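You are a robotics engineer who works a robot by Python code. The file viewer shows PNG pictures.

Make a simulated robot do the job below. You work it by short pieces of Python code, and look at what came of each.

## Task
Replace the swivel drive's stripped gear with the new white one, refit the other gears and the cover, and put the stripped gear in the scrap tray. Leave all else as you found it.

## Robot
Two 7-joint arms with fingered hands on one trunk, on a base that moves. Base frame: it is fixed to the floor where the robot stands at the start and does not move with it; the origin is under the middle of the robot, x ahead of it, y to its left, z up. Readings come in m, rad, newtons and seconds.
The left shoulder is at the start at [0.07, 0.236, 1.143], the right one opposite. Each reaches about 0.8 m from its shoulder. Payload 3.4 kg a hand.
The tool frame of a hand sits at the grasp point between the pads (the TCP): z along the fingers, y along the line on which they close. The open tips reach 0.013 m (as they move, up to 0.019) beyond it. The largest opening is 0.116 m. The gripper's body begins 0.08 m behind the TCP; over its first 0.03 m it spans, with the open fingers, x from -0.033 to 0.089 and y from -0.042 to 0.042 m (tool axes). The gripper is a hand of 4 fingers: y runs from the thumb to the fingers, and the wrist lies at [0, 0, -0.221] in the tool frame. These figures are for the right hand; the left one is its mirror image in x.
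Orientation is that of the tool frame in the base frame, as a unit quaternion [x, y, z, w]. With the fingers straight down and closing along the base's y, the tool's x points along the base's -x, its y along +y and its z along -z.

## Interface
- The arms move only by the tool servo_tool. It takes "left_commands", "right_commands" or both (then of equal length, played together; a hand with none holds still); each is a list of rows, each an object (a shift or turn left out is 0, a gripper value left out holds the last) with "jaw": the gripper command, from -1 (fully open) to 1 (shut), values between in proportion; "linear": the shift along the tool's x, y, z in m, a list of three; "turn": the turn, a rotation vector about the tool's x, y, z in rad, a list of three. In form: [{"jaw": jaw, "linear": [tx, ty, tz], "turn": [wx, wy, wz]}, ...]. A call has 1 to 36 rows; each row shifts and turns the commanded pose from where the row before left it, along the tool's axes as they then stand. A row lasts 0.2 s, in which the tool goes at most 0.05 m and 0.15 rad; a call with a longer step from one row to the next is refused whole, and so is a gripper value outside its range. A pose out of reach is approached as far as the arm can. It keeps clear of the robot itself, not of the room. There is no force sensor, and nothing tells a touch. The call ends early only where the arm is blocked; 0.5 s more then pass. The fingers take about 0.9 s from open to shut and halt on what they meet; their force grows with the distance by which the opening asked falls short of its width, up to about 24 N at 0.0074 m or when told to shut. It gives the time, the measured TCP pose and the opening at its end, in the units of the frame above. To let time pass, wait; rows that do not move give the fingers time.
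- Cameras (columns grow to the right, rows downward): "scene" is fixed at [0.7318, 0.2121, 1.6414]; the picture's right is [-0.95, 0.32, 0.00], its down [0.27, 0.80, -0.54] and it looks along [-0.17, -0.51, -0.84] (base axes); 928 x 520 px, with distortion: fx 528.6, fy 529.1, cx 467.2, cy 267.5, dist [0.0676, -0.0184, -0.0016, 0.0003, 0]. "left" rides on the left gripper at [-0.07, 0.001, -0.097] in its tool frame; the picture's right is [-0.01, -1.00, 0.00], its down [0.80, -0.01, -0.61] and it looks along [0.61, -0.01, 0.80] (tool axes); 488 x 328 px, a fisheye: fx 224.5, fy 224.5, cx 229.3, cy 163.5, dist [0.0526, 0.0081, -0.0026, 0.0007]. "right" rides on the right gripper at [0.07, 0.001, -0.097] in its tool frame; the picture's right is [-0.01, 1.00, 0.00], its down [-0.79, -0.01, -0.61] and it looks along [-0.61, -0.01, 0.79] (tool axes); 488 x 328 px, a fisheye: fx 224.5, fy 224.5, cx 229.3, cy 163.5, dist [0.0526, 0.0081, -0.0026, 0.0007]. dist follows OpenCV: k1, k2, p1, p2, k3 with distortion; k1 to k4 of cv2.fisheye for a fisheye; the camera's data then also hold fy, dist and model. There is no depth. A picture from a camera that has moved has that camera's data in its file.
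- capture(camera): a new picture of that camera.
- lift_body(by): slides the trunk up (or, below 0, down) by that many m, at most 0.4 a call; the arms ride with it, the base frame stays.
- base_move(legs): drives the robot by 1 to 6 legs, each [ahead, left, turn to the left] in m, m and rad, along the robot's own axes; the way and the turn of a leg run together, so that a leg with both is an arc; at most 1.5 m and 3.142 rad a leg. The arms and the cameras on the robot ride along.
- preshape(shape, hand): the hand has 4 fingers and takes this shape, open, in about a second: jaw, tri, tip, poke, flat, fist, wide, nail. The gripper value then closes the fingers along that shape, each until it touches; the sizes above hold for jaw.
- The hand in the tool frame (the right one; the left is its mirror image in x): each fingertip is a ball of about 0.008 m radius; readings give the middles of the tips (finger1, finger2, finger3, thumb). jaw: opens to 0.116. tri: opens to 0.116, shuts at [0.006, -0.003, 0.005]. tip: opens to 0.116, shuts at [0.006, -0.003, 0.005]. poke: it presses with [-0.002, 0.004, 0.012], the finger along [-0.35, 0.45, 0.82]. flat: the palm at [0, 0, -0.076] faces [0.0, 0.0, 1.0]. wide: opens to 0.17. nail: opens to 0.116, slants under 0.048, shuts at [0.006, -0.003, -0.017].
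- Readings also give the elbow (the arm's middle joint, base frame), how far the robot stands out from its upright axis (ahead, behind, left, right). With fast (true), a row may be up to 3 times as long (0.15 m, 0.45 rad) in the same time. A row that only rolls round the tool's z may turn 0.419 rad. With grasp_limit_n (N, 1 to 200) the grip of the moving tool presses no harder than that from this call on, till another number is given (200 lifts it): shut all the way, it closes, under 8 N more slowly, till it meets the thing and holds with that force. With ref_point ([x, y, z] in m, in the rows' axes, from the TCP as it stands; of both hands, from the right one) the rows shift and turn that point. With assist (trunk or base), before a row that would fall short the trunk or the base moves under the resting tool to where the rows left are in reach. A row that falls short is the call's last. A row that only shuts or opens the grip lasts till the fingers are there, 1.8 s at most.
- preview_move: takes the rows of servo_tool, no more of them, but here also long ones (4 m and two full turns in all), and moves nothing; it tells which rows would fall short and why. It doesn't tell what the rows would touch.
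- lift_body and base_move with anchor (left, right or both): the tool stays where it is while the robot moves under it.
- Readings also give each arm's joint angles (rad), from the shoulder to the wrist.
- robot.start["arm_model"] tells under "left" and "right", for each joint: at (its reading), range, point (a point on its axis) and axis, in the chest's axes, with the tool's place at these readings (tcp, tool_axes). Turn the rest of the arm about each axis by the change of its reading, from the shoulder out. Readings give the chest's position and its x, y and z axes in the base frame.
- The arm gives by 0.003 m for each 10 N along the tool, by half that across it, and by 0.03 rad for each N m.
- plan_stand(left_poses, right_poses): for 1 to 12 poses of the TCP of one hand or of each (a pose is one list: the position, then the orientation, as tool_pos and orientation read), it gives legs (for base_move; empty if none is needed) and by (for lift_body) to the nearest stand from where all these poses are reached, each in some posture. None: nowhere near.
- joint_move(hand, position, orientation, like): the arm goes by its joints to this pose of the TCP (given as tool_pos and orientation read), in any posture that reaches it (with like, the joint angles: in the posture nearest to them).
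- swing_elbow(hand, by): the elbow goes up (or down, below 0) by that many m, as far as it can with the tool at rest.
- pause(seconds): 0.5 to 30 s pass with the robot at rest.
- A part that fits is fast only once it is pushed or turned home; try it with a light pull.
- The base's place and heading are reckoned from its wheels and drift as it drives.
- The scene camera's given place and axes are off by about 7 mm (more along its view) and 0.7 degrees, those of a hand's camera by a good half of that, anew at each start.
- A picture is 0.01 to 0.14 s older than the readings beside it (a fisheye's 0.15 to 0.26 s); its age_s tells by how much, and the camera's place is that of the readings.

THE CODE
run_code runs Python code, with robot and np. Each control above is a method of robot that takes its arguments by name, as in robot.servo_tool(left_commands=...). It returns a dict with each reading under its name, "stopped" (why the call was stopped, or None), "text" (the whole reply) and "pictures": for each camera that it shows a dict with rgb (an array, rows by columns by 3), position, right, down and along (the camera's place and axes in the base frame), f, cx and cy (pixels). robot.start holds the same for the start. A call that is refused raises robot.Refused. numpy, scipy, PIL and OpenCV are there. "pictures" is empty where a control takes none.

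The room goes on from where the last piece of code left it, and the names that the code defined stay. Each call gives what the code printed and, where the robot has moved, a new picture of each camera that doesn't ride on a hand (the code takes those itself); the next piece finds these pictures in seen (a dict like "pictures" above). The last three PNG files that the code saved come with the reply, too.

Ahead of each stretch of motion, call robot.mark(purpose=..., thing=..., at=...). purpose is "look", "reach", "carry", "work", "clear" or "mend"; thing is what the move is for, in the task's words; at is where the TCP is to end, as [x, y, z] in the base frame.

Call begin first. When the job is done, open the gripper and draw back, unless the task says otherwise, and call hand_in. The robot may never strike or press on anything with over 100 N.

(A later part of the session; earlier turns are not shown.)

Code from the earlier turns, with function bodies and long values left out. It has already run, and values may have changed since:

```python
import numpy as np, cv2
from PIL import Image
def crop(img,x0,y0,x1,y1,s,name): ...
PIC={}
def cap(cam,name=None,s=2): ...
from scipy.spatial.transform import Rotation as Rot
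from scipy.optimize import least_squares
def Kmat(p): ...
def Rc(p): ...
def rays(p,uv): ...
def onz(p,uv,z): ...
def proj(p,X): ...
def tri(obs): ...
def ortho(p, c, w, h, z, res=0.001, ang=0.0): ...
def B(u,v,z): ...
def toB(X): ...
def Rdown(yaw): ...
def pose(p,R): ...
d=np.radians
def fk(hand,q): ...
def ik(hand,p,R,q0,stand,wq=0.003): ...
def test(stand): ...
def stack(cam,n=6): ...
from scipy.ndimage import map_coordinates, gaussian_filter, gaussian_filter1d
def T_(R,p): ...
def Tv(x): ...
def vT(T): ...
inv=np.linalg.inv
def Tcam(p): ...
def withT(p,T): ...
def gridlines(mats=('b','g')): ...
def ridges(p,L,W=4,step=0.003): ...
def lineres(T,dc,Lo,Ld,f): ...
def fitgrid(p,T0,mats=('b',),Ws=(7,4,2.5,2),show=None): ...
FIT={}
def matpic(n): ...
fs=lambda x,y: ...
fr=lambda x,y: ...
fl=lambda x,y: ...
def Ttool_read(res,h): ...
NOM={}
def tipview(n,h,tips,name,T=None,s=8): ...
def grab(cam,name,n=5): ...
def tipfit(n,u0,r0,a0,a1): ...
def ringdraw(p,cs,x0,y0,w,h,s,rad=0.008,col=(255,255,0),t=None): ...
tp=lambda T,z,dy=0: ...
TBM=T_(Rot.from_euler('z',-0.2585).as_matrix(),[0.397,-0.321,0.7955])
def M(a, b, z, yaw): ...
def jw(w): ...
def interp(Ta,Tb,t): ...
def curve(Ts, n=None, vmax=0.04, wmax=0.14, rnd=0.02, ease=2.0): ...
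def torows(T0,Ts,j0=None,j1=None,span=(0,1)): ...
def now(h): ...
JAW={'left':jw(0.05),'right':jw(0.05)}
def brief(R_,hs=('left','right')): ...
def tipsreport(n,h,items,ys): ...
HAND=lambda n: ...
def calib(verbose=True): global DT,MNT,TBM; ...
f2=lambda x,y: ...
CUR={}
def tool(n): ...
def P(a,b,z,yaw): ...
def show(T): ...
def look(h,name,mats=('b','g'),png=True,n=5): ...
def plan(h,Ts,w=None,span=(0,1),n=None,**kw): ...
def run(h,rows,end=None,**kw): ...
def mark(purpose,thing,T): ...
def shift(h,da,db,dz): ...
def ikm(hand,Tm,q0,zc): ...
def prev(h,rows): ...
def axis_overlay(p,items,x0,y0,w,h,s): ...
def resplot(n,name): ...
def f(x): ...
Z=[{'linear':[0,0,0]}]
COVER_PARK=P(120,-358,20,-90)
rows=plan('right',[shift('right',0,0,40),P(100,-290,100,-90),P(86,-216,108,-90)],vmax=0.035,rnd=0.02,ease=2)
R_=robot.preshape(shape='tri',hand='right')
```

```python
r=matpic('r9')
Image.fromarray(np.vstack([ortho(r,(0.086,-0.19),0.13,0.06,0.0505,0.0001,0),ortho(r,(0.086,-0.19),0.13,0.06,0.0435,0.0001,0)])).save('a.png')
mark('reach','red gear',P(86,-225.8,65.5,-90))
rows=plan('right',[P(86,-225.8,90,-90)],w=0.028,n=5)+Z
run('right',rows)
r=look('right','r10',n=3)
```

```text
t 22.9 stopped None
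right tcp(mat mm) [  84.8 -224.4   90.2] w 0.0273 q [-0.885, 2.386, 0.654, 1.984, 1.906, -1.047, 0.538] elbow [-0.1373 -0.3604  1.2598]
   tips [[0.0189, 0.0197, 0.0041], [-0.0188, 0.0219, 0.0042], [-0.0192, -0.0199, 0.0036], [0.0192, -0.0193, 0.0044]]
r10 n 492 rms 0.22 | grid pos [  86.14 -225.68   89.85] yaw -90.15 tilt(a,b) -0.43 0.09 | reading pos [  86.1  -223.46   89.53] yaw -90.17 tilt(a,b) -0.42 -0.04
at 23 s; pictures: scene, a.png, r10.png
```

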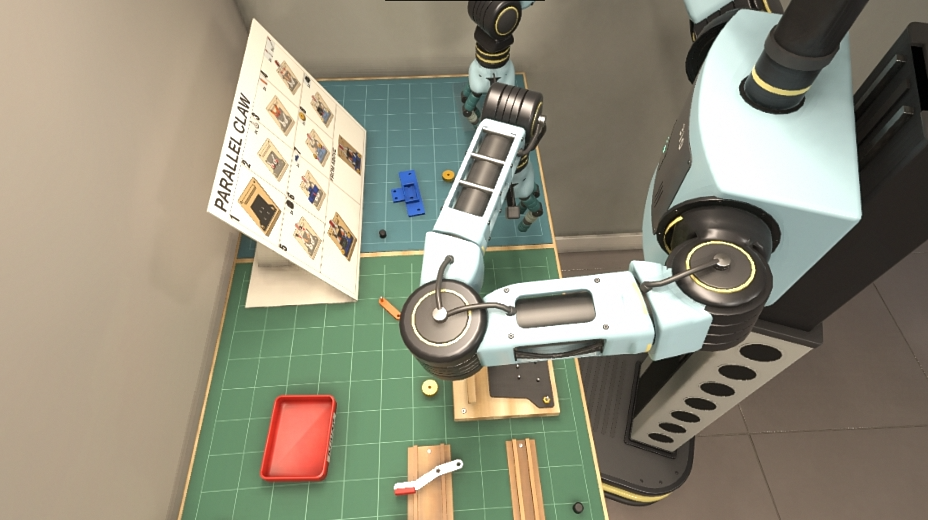

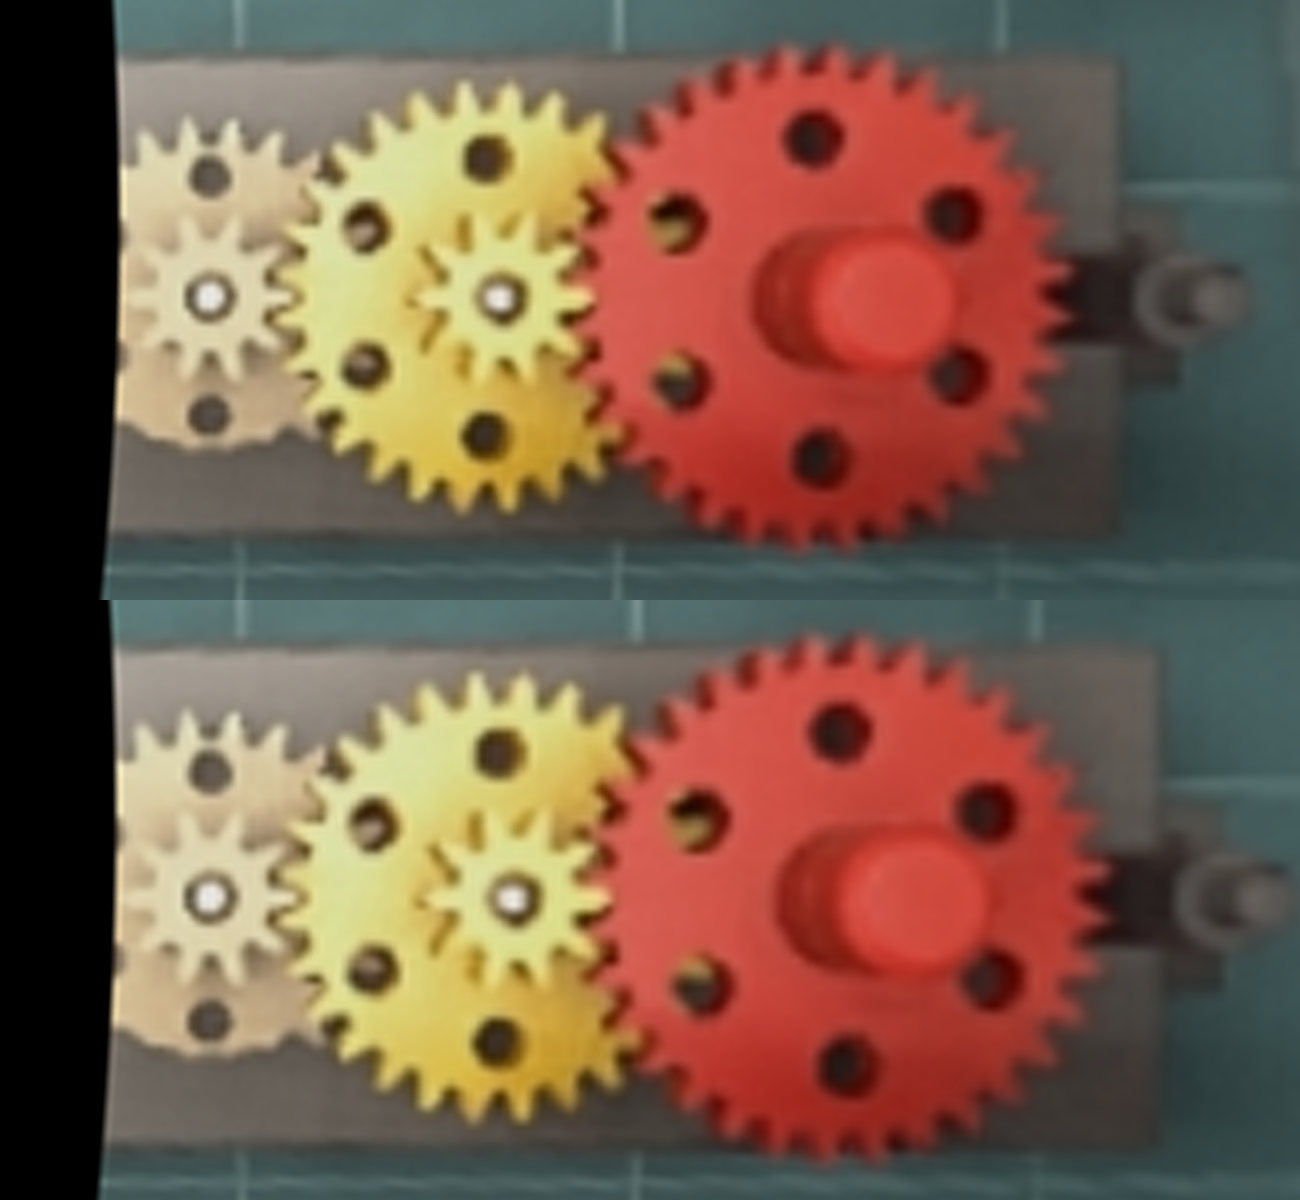

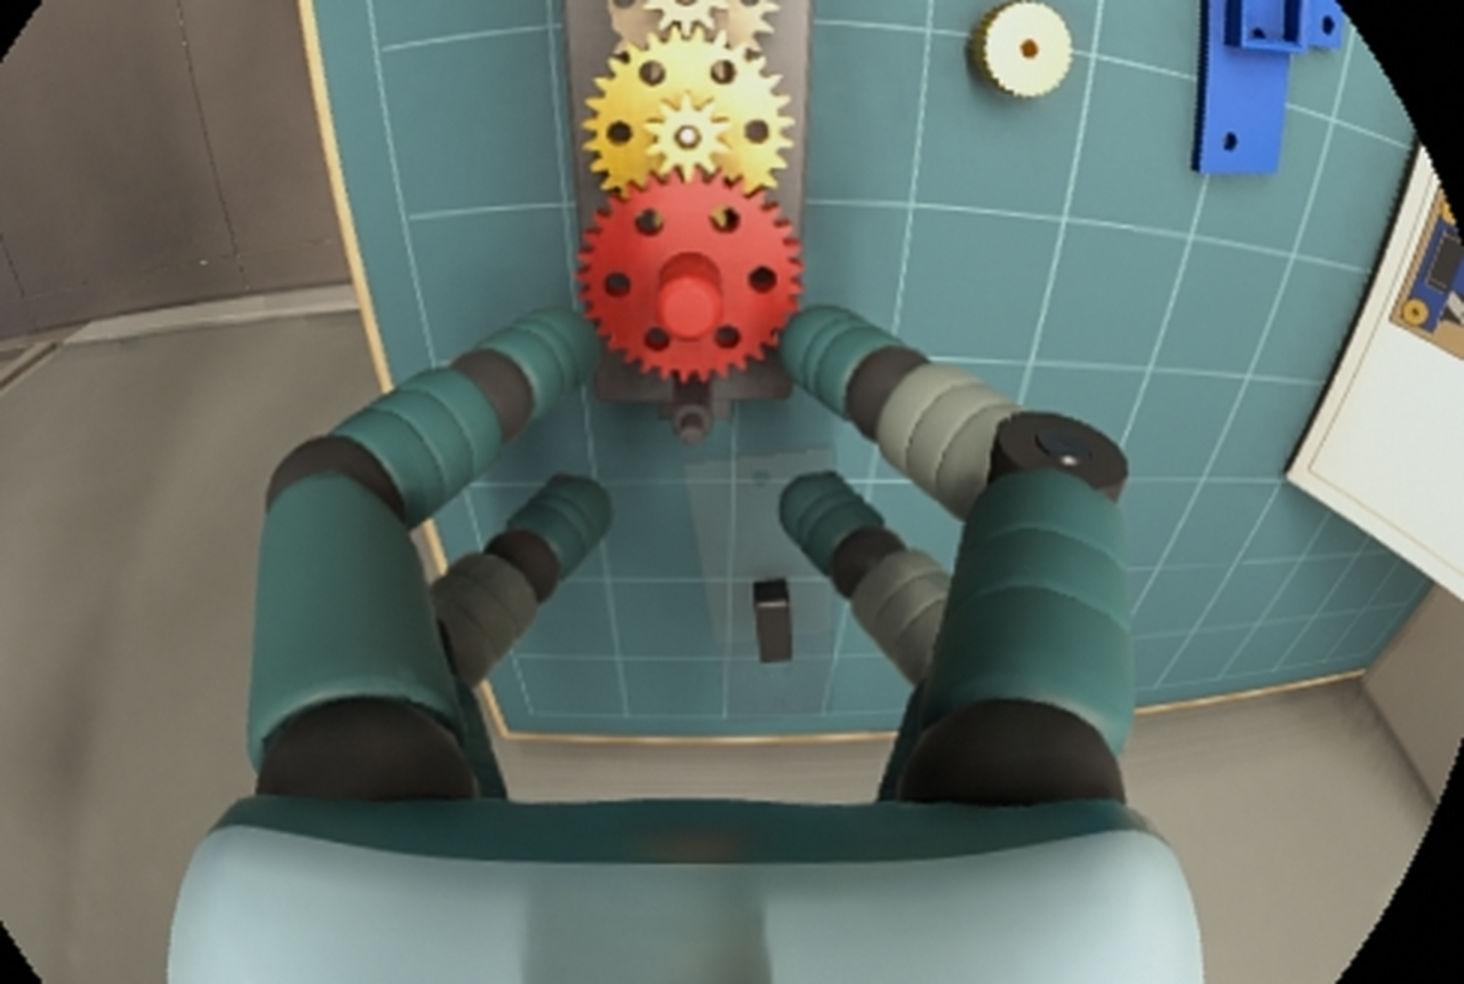

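```python
def at(h,pt,ref=(19,0,5)):
    # keep the orientation, put the tool point ref (mm) on the mat point pt (mm)
    T=CUR[h].copy(); T[:3,3]=np.array(pt)/1000-T[:3,:3]@(np.array(ref)/1000); return T
G=at('right',(86.2,-206.6,60.5)); print(show(G))
run('right',plan('right',[G],n=4)+Z)
r=look('right','r11',n=3)
```

```text
pos [  86.19 -225.61   65.47] yaw -90.15 tilt(a,b) -0.43 0.09
t 24.1 stopped None
right tcp(mat mm) [  85.2 -224.9   67.4] w 0.0267 q [-0.939, 2.409, 0.637, 1.972, 1.869, -0.991, 0.555] elbow [-0.128  -0.3605  1.2541]
   tips [[0.0198, 0.0219, 0.0041], [-0.0188, 0.022, 0.0045], [-0.0191, -0.0223, 0.0049], [0.0191, -0.0223, 0.0052]]
r11 n 477 rms 0.19 | grid pos [  86.33 -225.63   69.79] yaw -90.11 tilt(a,b) -0.55 0.03 | reading pos [  85.45 -224.18   67.58] yaw -90.23 tilt(a,b) -0.55 0.09
at 24 s; pictures: scene, r11.png
```

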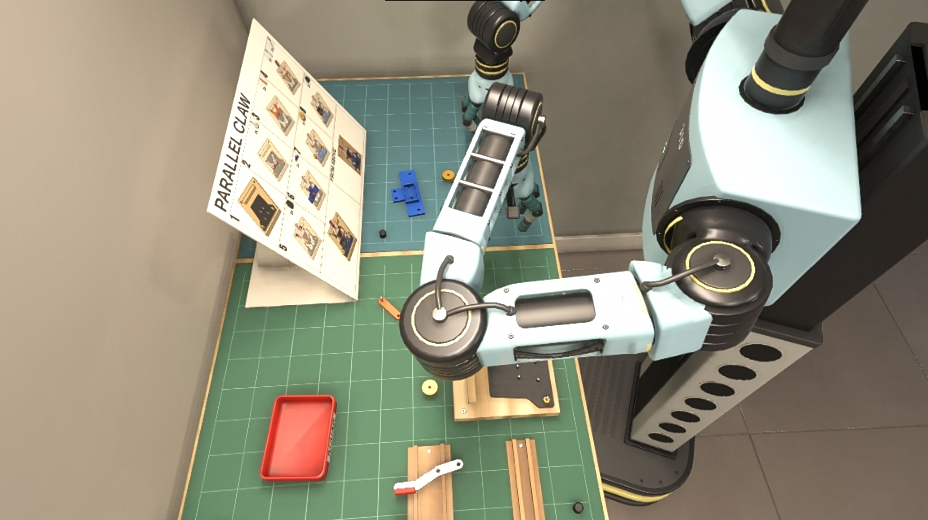

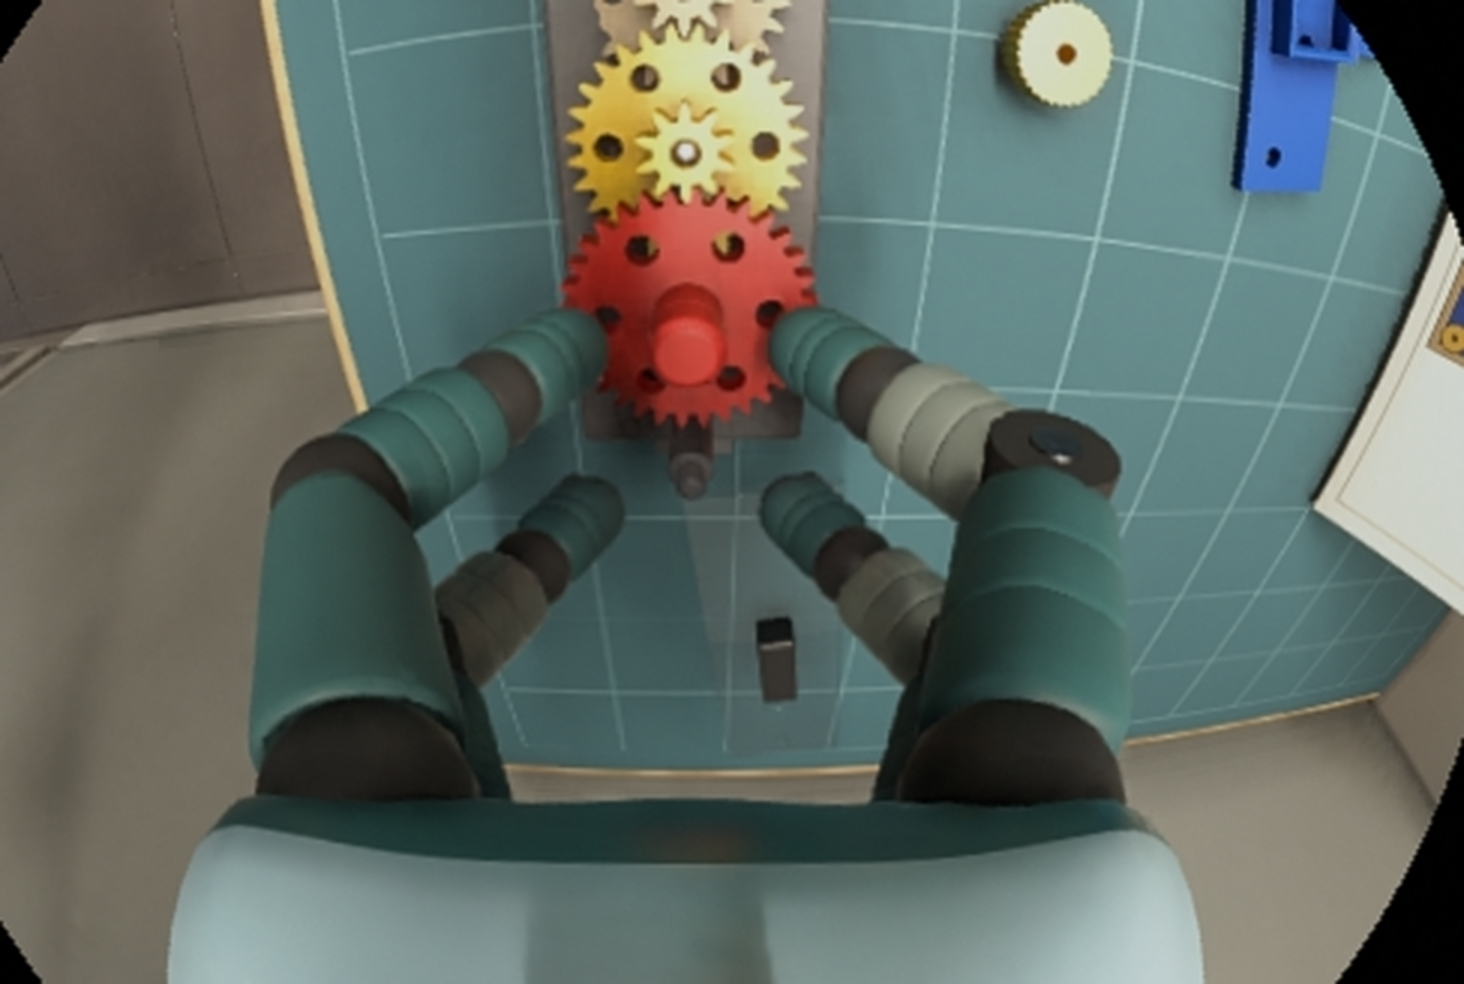

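```python
run('right',[{'jaw':jw(0.009)}]+Z)
r=look('right','r12',n=4)
```

```text
t 26.0 stopped None
right tcp(mat mm) [  85.3 -224.9   67.2] w 0.0125 q [-0.935, 2.409, 0.637, 1.972, 1.868, -0.995, 0.557] elbow [-0.1287 -0.3584  1.2523]
   tips [[0.019, 0.0126, 0.0046], [-0.0189, 0.0043, 0.0009], [-0.0187, -0.0038, 0.0008], [0.0186, -0.012, 0.0031]]
r12 n 459 rms 0.19 | grid pos [  86.24 -226.16   67.88] yaw -90.18 tilt(a,b) -0.32 -0.11 | reading pos [  86.65 -225.54   67.64] yaw -90.20 tilt(a,b) -0.35 -0.05
at 26 s; pictures: scene, r12.png
```

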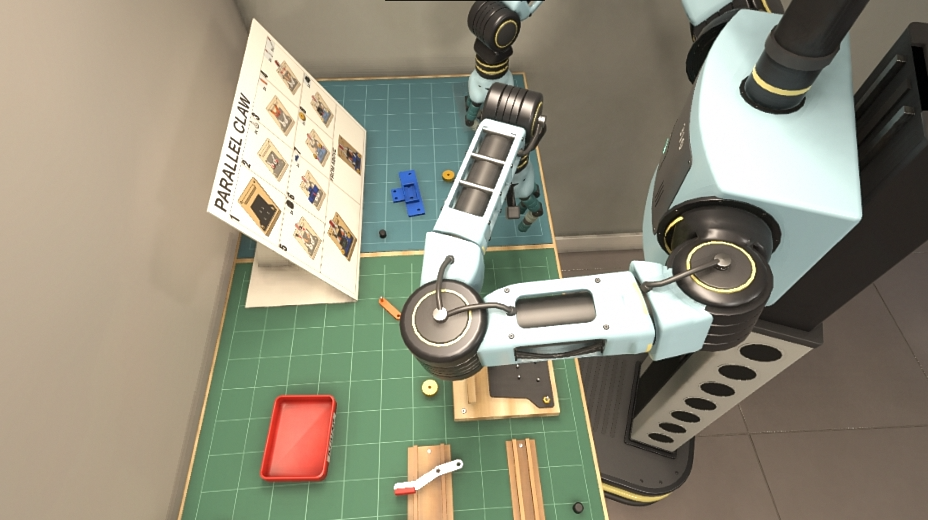

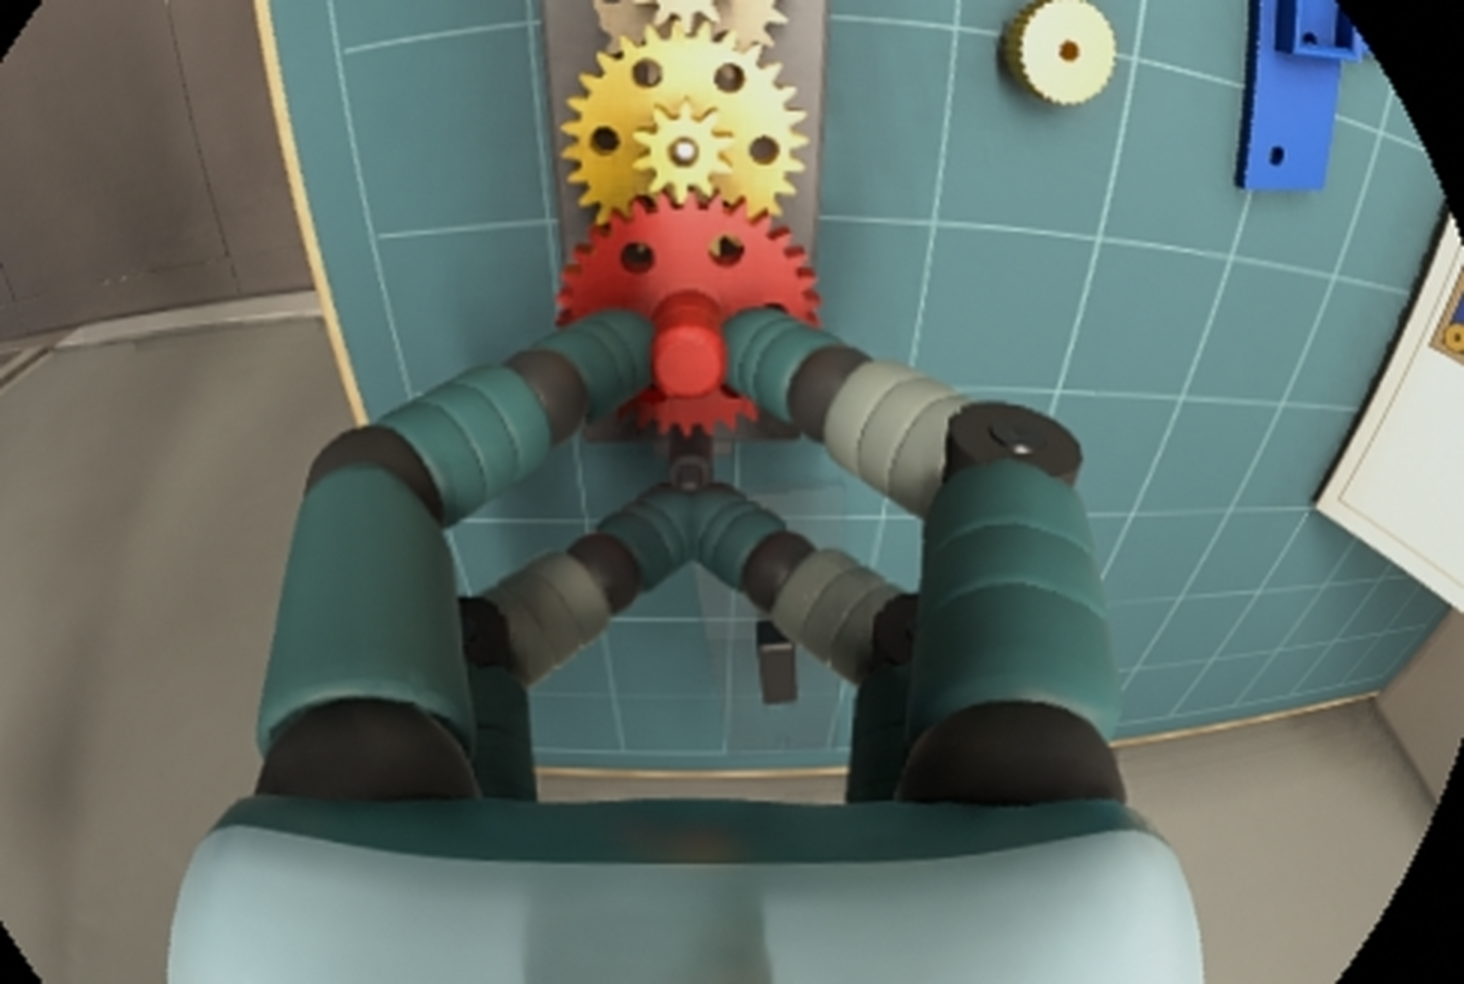

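```python
GM={'red':dict(N=32,rh=16.1,hr=2.85,inner=6.7,ih=16.5),'yellow':dict(N=28,rh=14.4,hr=2.55,inner=9,ih=7),'beige':dict(N=24,rh=12.8,hr=2.25,inner=9,ih=7)}
GM['white']=GM['beige']
# gear frame: origin at the wheel's top centre, z up, +x through a hole (a tooth gap lies on x and on y)
def teeth(N,z=0,phase=0.5,m=1.5,fl=None):
    rp=m*N/2; pts=[];nr=[]
    prof=fl or [(-0.9,1.33),(-0.2,1.08),(0.5,0.8)]
    for k in range(N):
        th=2*np.pi*(k+phase)/N; er=np.array([np.cos(th),np.sin(th),0]); et=np.array([-np.sin(th),np.cos(th),0])
        for dr,hw in prof:
            for sg in (-1,1):
                pts.append((rp+dr)*er+sg*hw*et+[0,0,z]); nr.append(sg*et*0.93+0.36*er)
    return np.array(pts)/1000,np.array(nr)
def gearmodel(g):
    G_=GM[g]; pts=[];nr=[];kind=[]
    for k in range(6):
        c=G_['rh']*np.array([np.cos(k*np.pi/3),np.sin(k*np.pi/3),0])
        for a in np.linspace(0,2*np.pi,20,endpoint=False):
            e=np.array([np.cos(a),np.sin(a),0]); pts.append((c+G_['hr']*e)/1000); nr.append(-e); kind.append(0)
    p2,n2=teeth(G_['N']); return np.r_[pts,p2],np.r_[nr,n2],np.r_[kind,np.ones(len(p2))].astype(int)
def score(img,g):
    f=img.astype(float)
    return f[...,0]-0.3*f[...,1] if g=='red' else (f[...,0]+f[...,1])/2-(0.3*f[...,2] if g=='yellow' else 0)
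def fingermask(img):
    f=gaussian_filter(img.astype(float),(0.7,0.7,0)); return f
def occluded(p,Xc,TCG,g,balls,h):
    # Xc: points in the camera frame; hidden by hub/pinion or by fingers (capsules in the tool frame)
    occ=np.zeros(len(Xc),bool); G_=GM[g]; Tg=inv(TCG); o=Tg[:3,3]; Xg=Xc@Tg[:3,:3].T+o
    for f in np.linspace(0,1,8):
        zt=G_['ih']/1000*f; t=(zt-Xg[:,2])/(o[2]-Xg[:,2]); Q=Xg+t[:,None]*(o-Xg); occ|=np.hypot(Q[:,0],Q[:,1])<(G_['inner']+0.8)/1000
    dn=Xc/np.linalg.norm(Xc,axis=1)[:,None]
    for b in balls:
        for t in np.linspace(0,0.04,9):
            c=np.array(b)+t*np.array([0,np.sign(b[1])*0.68,-0.73]); cc=(inv(MNT[h])@np.r_[c,1])[:3]
            occ|=np.linalg.norm(np.cross(dn,cc),axis=1)<0.0093+0.04*t
    return occ
def fitgear(name,g,TCG,balls=(),extra=None,level=None,png=None,Ws=(3,2,1.2,1.0)):
    p=withT(PIC[name],np.eye(4)); S=gaussian_filter(score(p['rgb'],g),0.4); X,Nn,kind=gearmodel(g); T=TCG.copy(); h=HAND(name); bias=np.zeros(2)
    for W in Ws:
        Xc=X@T[:3,:3].T+T[:3,3]; uv=proj(p,Xc)
        tg=np.c_[-Nn[:,1],Nn[:,0],np.zeros(len(Nn))]; ut=proj(p,(X+tg*1e-4)@T[:3,:3].T+T[:3,3])-uv; ut/=np.linalg.norm(ut,axis=1)[:,None]
        un=np.c_[ut[:,1],-ut[:,0]]; sg=np.sign((un*(proj(p,(X+Nn*1e-4)@T[:3,:3].T+T[:3,3])-uv)).sum(1)); un*=sg[:,None]
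        ok=~occluded(p,Xc,T,g,balls,h)&(uv[:,1]>4)
        if extra is not None: ok&=extra(X*1000)
        t=np.arange(-W-0.5,W+0.51,0.1); Q=uv[:,None]+t[None,:,None]*un[:,None]
        pr=map_coordinates(S,[Q[...,1],Q[...,0]],order=3,mode='nearest'); gr=(pr[:,:-10]-pr[:,10:]); j=gr.argmax(1); gm=gr.max(1)
        ok&=(j>0)&(j<gr.shape[1]-1)&(gm>8); E=uv+t[j+5][:,None]*un
        w=np.clip(gm/np.median(gm[ok]),0,1.2)
        def f(x):
            Tn=T@Tv(x[:6]*0.001); r=((proj(p,X[ok]@Tn[:3,:3].T+Tn[:3,3])-E[ok])*un[ok]).sum(1)+x[6:8][kind[ok]]
            pri=[] if level is None else list((Tn[:3,2]-level[0])/level[1]*0.2)
            return np.r_[r*w[ok],x[6:8]*0.3,pri]
        o=least_squares(f,np.r_[np.zeros(6),bias],loss='soft_l1',f_scale=0.25); T=T@Tv(o.x[:6]*0.001); bias=o.x[6:8]
    if png:
        c=proj(p,T[:3,3]).astype(int); x0,y0=c[0]-55,max(0,c[1]-55); s_=9
        im=cv2.resize(p['rgb'][y0:y0+110,x0:x0+110],None,fx=s_,fy=s_,interpolation=cv2.INTER_CUBIC)
        for q,k in zip(proj(p,X@T[:3,:3].T+T[:3,3]),ok): cv2.circle(im,(int((q[0]-x0+.5)*s_),int((q[1]-y0+.5)*s_)),2 if k else 1,(0,0,255) if k else (255,255,255),-1)
        Image.fromarray(im).save(png)
    return T,(int(ok.sum()),round(float(o.fun[:ok.sum()].std()),2),np.round(bias,2))
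def Gp(a,b,z,yaw): return T_(Rot.from_euler('z',d(yaw)).as_matrix(),np.array([a,b,z])/1000)
def gshow(T):
    z=T[:3,2]; return 'pos %s yaw %.2f lean(a,b) %.2f %.2f'%(np.round(T[:3,3]*1000,2),np.degrees(np.arctan2(T[1,0],T[0,0])),np.degrees(z[0]),np.degrees(z[1]))
def gear_in(name,g,T0,balls=(),lev=None,**kw):
    Tc=FIT[name][0]; level=None if lev is None else (Tc[2,:3].copy(),d(lev))
    T,q=fitgear(name,g,inv(Tc)@T0,balls,level=level,**kw); print(name,g,gshow(Tc@T),q); return Tc@T
tipsat=lambda y,z=0.005:[(0.019,y,z),(0.019,-y,z),(-0.019,y,z),(-0.019,-y,z)]
notred=lambda X:np.hypot(X[:,0],X[:,1]+31.8)>26.5
for n,y in (('r9',0.06),('r10',0.025),('r11',0.023)):
    gear_in(n,'red',Gp(86.2,-206.6,50.5,1.5),tipsat(y),png='a.png'); gear_in(n,'yellow',Gp(86.1,-174.9,43.5,0),tipsat(y),extra=notred,png='b.png')
RH=gear_in('r12','red',Gp(86.2,-206.6,52.5,4),tipsat(0.0125,0.004),png='c.png'); gear_in('r12','yellow',Gp(86.1,-174.9,43.5,-3.5),tipsat(0.0125),extra=notred)
```

```text
r9 red pos [  86.09 -207.47   48.72] yaw 1.42 lean(a,b) 0.04 0.06 (296, 0.2, array([-0.11,  0.09]))
r9 yellow pos [  86.2  -174.64   44.71] yaw -0.14 lean(a,b) -0.48 -0.49 (196, 0.2, array([ 0.08, -0.11]))
r10 red pos [  86.21 -206.97   49.95] yaw 1.45 lean(a,b) 0.01 -0.86 (288, 0.22, array([-0.18,  0.07]))
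r10 yellow pos [  86.31 -174.62   44.99] yaw -0.30 lean(a,b) 2.17 -0.12 (196, 0.16, array([-0.01, -0.19]))
r11 red pos [  86.22 -206.95   50.11] yaw 1.54 lean(a,b) -0.04 0.09 (213, 0.22, array([-0.27, -0.01]))
r11 yellow pos [  86.39 -174.63   44.61] yaw -0.02 lean(a,b) -0.31 0.21 (196, 0.17, array([-0.05, -0.2 ]))
r12 red pos [  86.31 -207.27   52.16] yaw 3.80 lean(a,b) 0.65 0.07 (162, 0.25, array([-0.33,  0.01]))
r12 yellow pos [  86.09 -174.68   44.56] yaw -4.38 lean(a,b) 0.01 0.08 (193, 0.18, array([-0.09, -0.2 ]))
at 26 s; pictures: a.png, b.png, c.png
```

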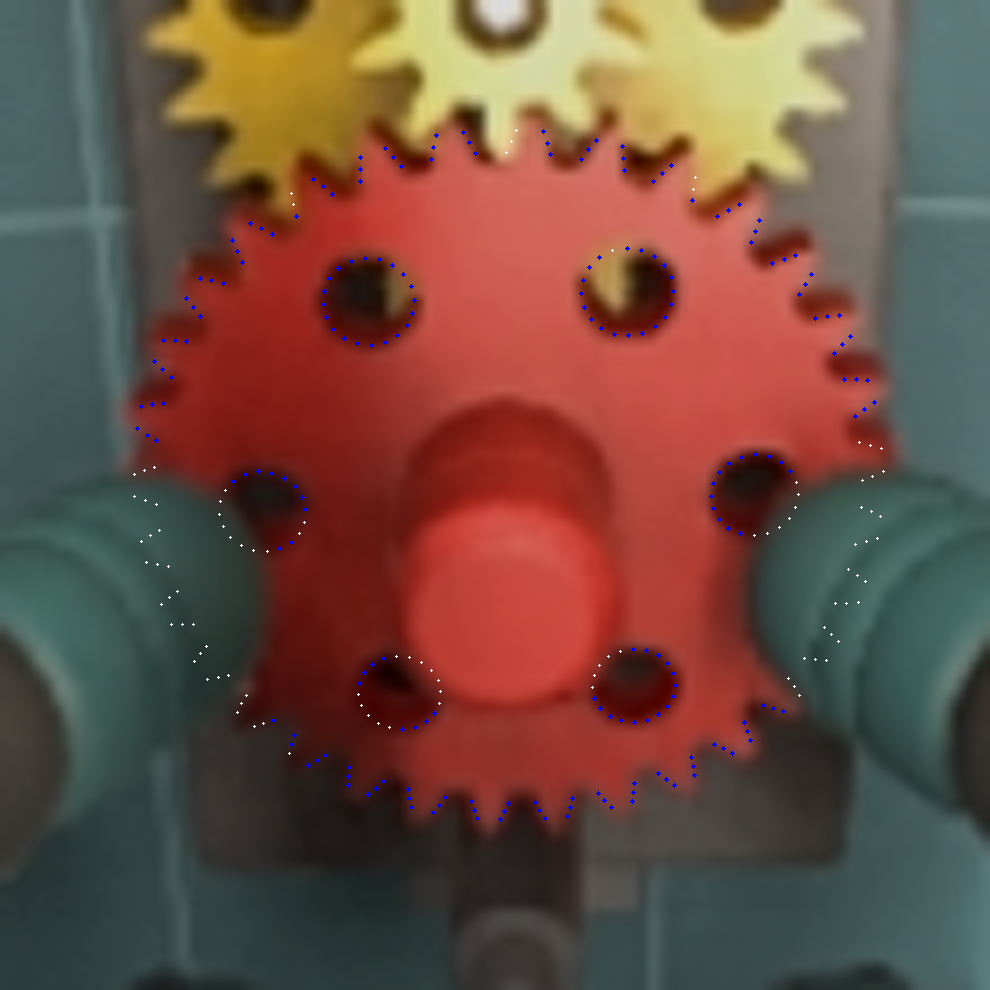

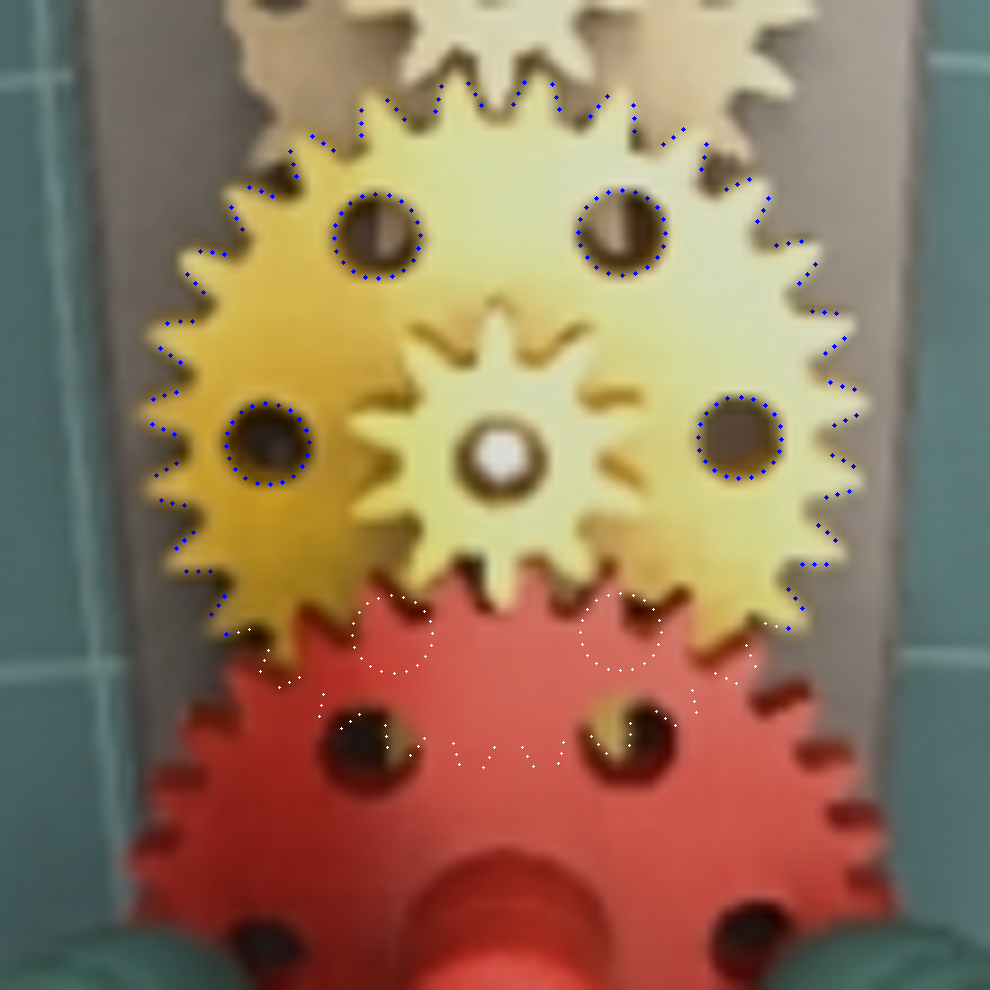

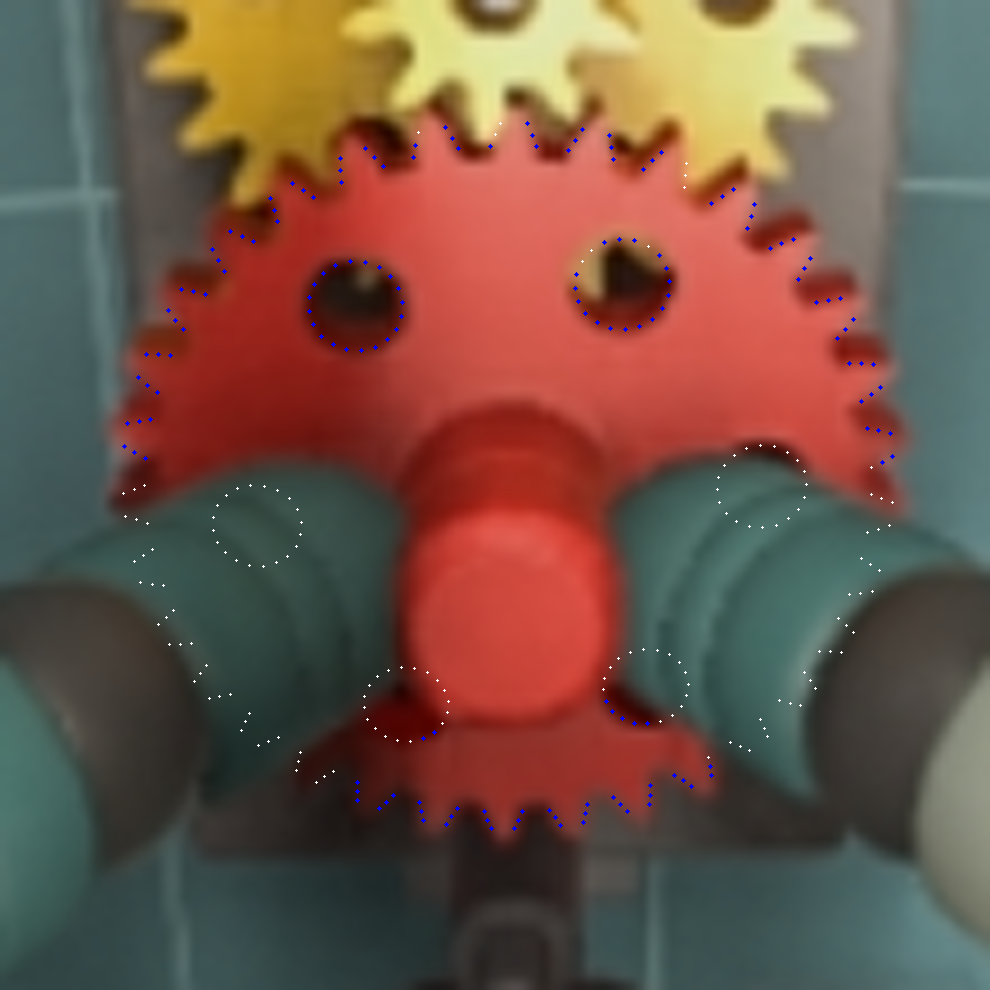

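```python
SH={'red':(86.2,-207.0,50.1),'yellow':(86.2,-174.65,44.6)}
RED_PARK=at('right',(45,-305,0),ref=(19,0,20.2)); mark('carry','red gear',RED_PARK)
up=[shift('right',0,0,z) for z in (2,6,13,22,30)]
rows=torows(CUR['right'],up); run('right',rows)
r=look('right','r13',n=2,png=False)
gear_in('r13','red',CUR['right']@inv(tool('r12'))@RH,tipsat(0.0125,0.004))
Image.fromarray(r['rgb']).resize((488*2,328*2),Image.LANCZOS).save('a.png')
```

```text
t 27.6 stopped None
right tcp(mat mm) [  86.  -225.1   95.5] w 0.012 q [-0.873, 2.382, 0.658, 1.983, 1.918, -1.059, 0.529] elbow [-0.1391 -0.3606  1.2622]
   tips [[0.019, 0.0126, 0.0046], [-0.0191, 0.0047, 0.0003], [-0.0187, -0.0038, 0.0008], [0.0199, -0.0129, 0.0038]]
r13 n 446 rms 0.21 | grid pos [  86.82 -226.63   94.86] yaw -90.10 tilt(a,b) -0.31 0.07 | reading pos [  87.45 -224.51   95.61] yaw -90.22 tilt(a,b) -0.33 0.06
r13 red pos [  86.8  -207.93   78.97] yaw 6.39 lean(a,b) 0.36 0.37 (165, 0.24, array([-0.34,  0.04]))
at 28 s; pictures: scene, a.png
```

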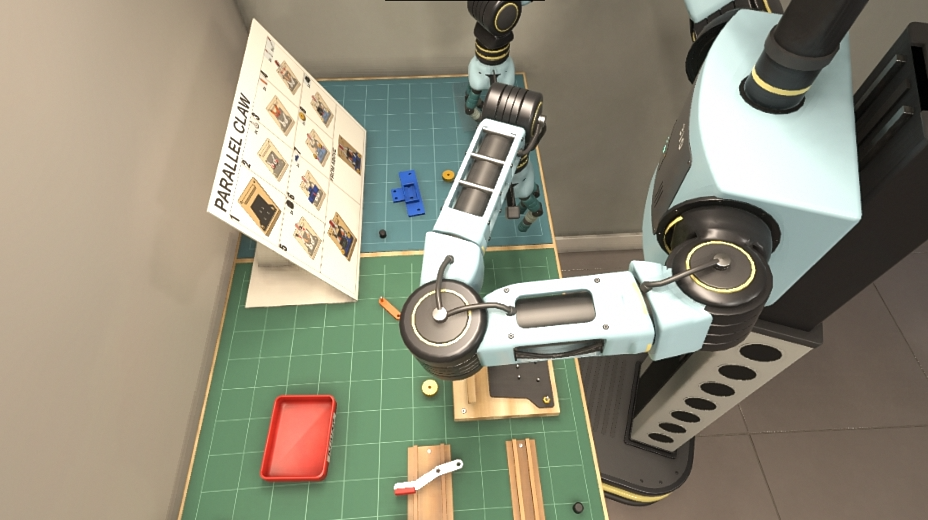

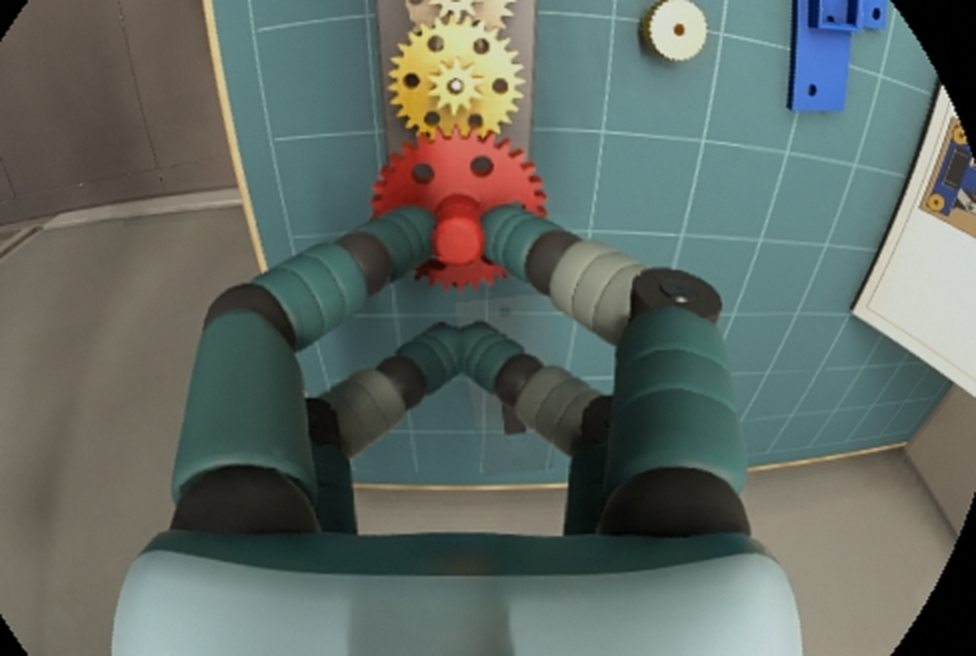

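```python
CUR['right'][2,3]=0.0955
RED_PARK=at('right',(45,-305,0),ref=(19,0,20.5)); print(show(RED_PARK))
def lifted(T,dz): T=T.copy(); T[2,3]+=dz/1000; return T
rows=plan('right',[lifted(RED_PARK,68),RED_PARK],vmax=0.028,rnd=0.02,ease=2.5)+Z+Z
if prev('right',rows): run('right',rows)
r=look('right','r14',n=3)
gear_in('r14','red',CUR['right']@inv(tool('r12'))@RH@Gp(0,0,0,3),tipsat(0.0125,0.004),png='a.png')
```

```text
pos [  45.08 -324.02   20.48] yaw -90.10 tilt(a,b) -0.31 0.07
preview: every row is in reach
t 30.3 stopped None
right tcp(mat mm) [  42.9 -321.9   32.4] w 0.0142 q [-0.929, 2.149, 0.478, 1.892, 1.778, -0.977, 0.271] elbow [-0.1897 -0.392   1.2203]
   tips [[0.0183, 0.0126, 0.0027], [-0.0195, 0.0036, 0.0004], [-0.0187, -0.0038, 0.0008], [0.0173, -0.0118, 0.0024]]
r14 n 412 rms 0.16 | grid pos [  44.95 -323.37   31.85] yaw -90.15 tilt(a,b) -0.16 0.59 | reading pos [  43.83 -322.32   31.64] yaw -90.14 tilt(a,b) -0.15 0.62
r14 red pos [  46.59 -308.56    3.02] yaw 11.62 lean(a,b) -16.45 -12.79 (22, 0.22, array([-0.85,  0.58]))
at 30 s; pictures: scene, r14.png, a.png
```

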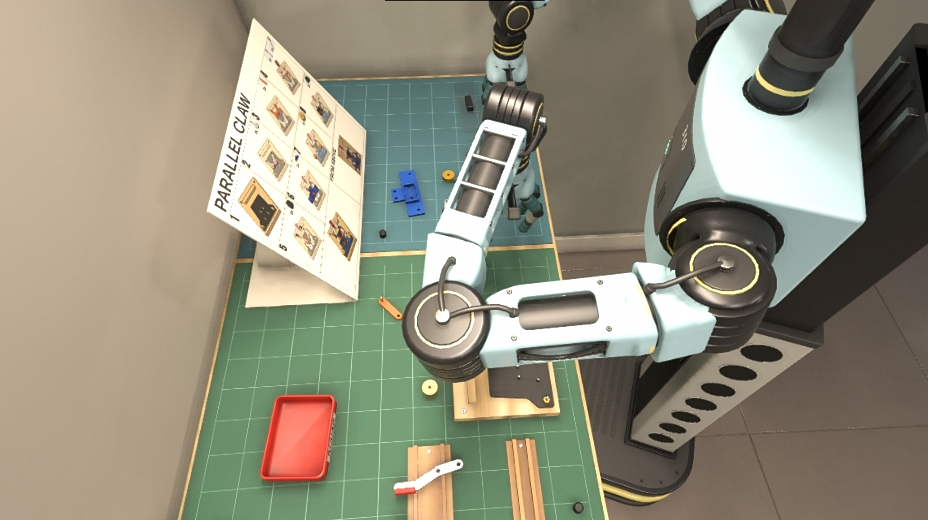

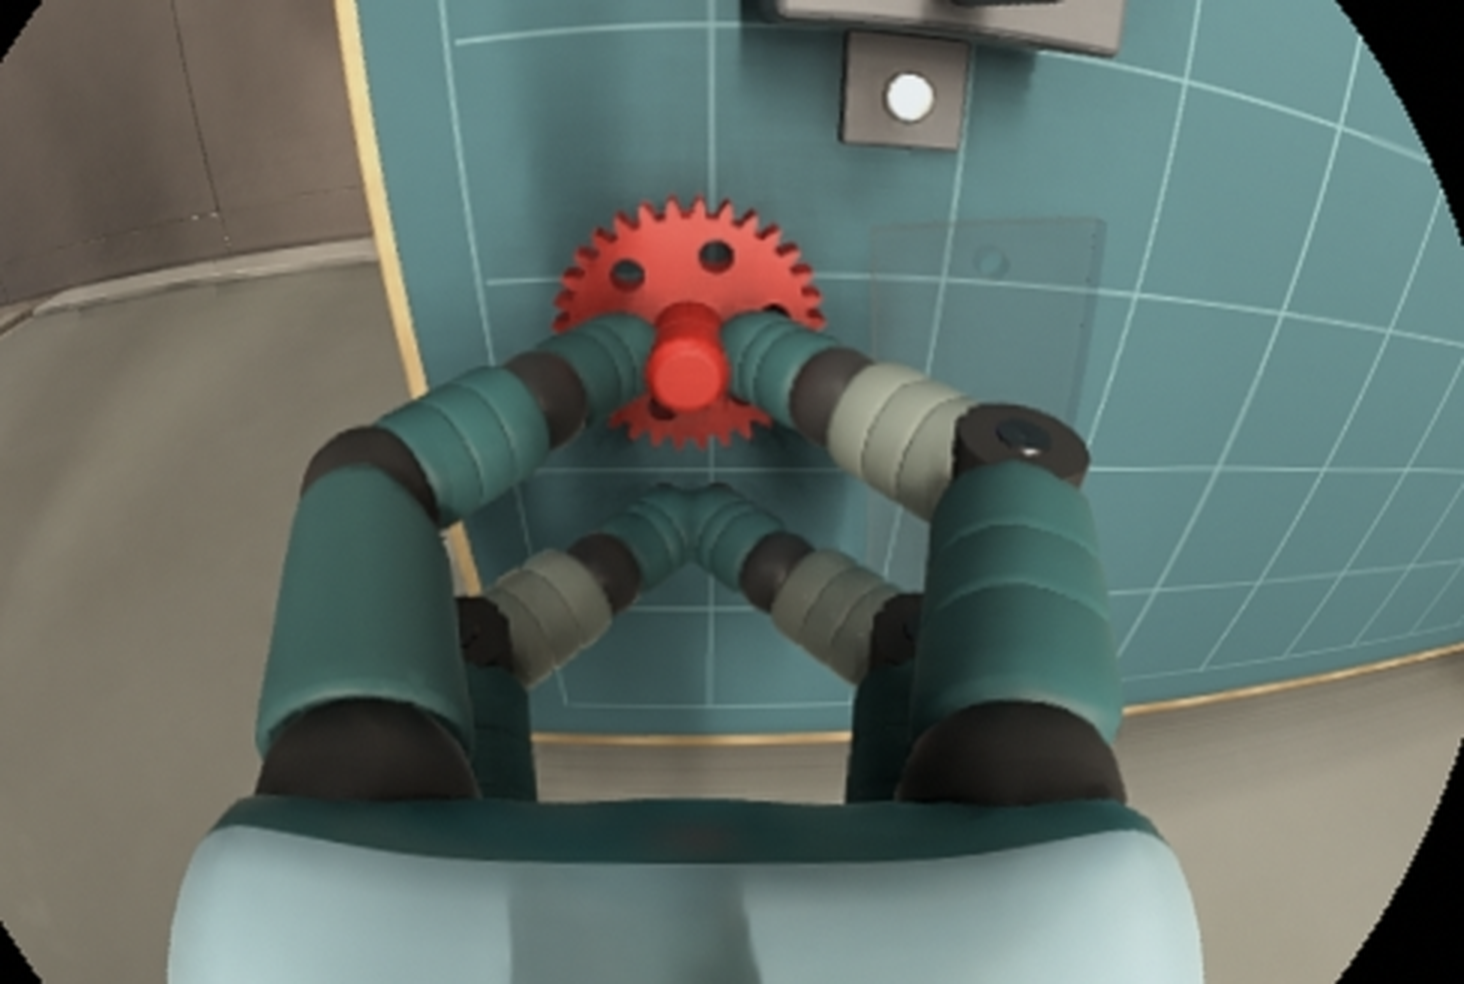

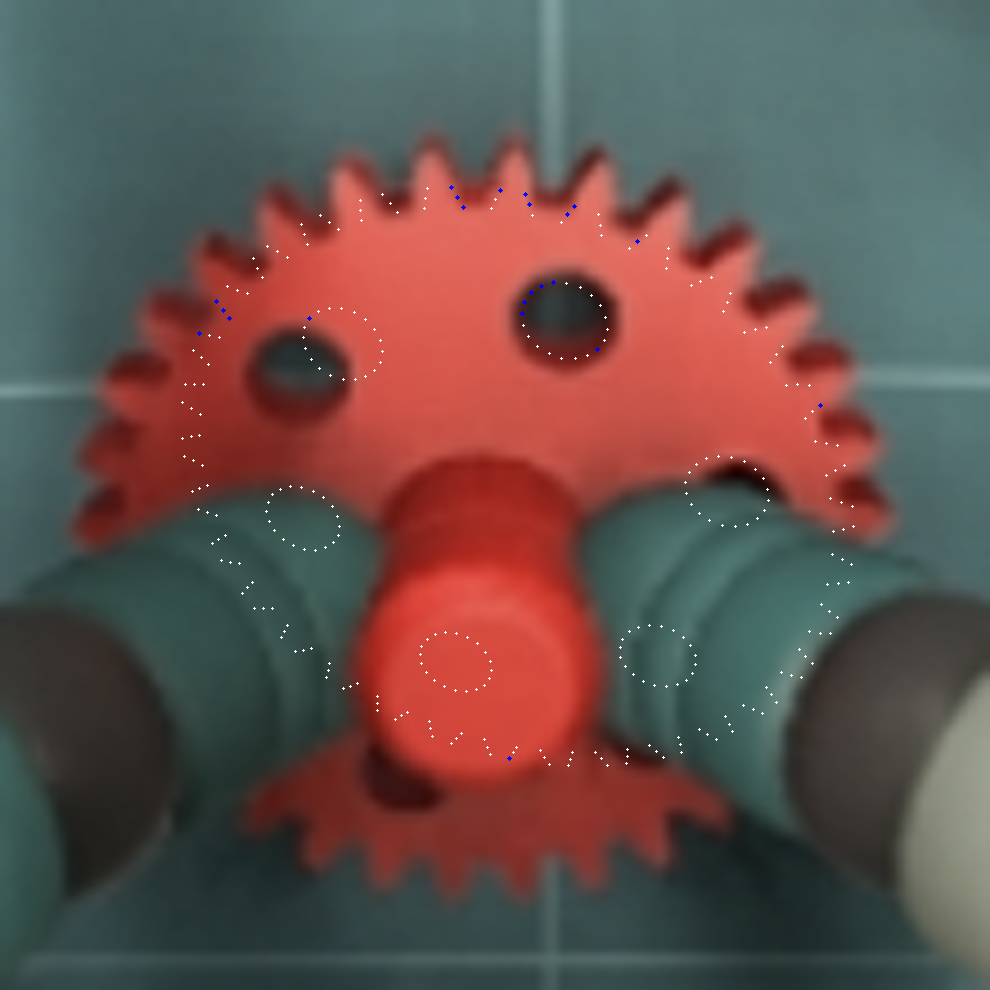

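```python
RP=gear_in('r14','red',Gp(45,-304.5,21,12),tipsat(0.0125,0.003),png='a.png')
robot.mark(purpose='mend',thing='red gear',at=list(map(float,(TBM@P(45,-324,32,-90))[:3,3])))
rows=torows(CUR['right'],[shift('right',0,0,z) for z in (5,9,11)])+Z+Z
run('right',rows)
r=look('right','r15',n=3)
RP=gear_in('r15','red',RP,tipsat(0.0125,0.003),png='b.png')
```

```text
r14 red pos [  45.06 -305.23   19.89] yaw 11.31 lean(a,b) 0.46 0.28 (182, 0.17, array([-0.37,  0.07]))
t 31.8 stopped None
right tcp(mat mm) [  44.1 -322.8   33.2] w 0.0128 q [-0.908, 2.145, 0.468, 1.913, 1.763, -0.984, 0.291] elbow [-0.1905 -0.392   1.2202]
   tips [[0.0189, 0.0123, 0.0029], [-0.0195, 0.0036, 0.0004], [-0.0187, -0.0038, 0.0008], [0.0197, -0.0117, 0.0032]]
r15 n 414 rms 0.15 | grid pos [  45.06 -323.42   33.03] yaw -90.14 tilt(a,b) -0.25 0.18 | reading pos [  44.81 -321.92   33.54] yaw -90.15 tilt(a,b) -0.19 0.20
r15 red pos [  45.14 -305.28   19.84] yaw 11.41 lean(a,b) 0.48 0.62 (177, 0.18, array([-0.42,  0.08]))
at 32 s; pictures: scene, a.png, r15.png, b.png
```

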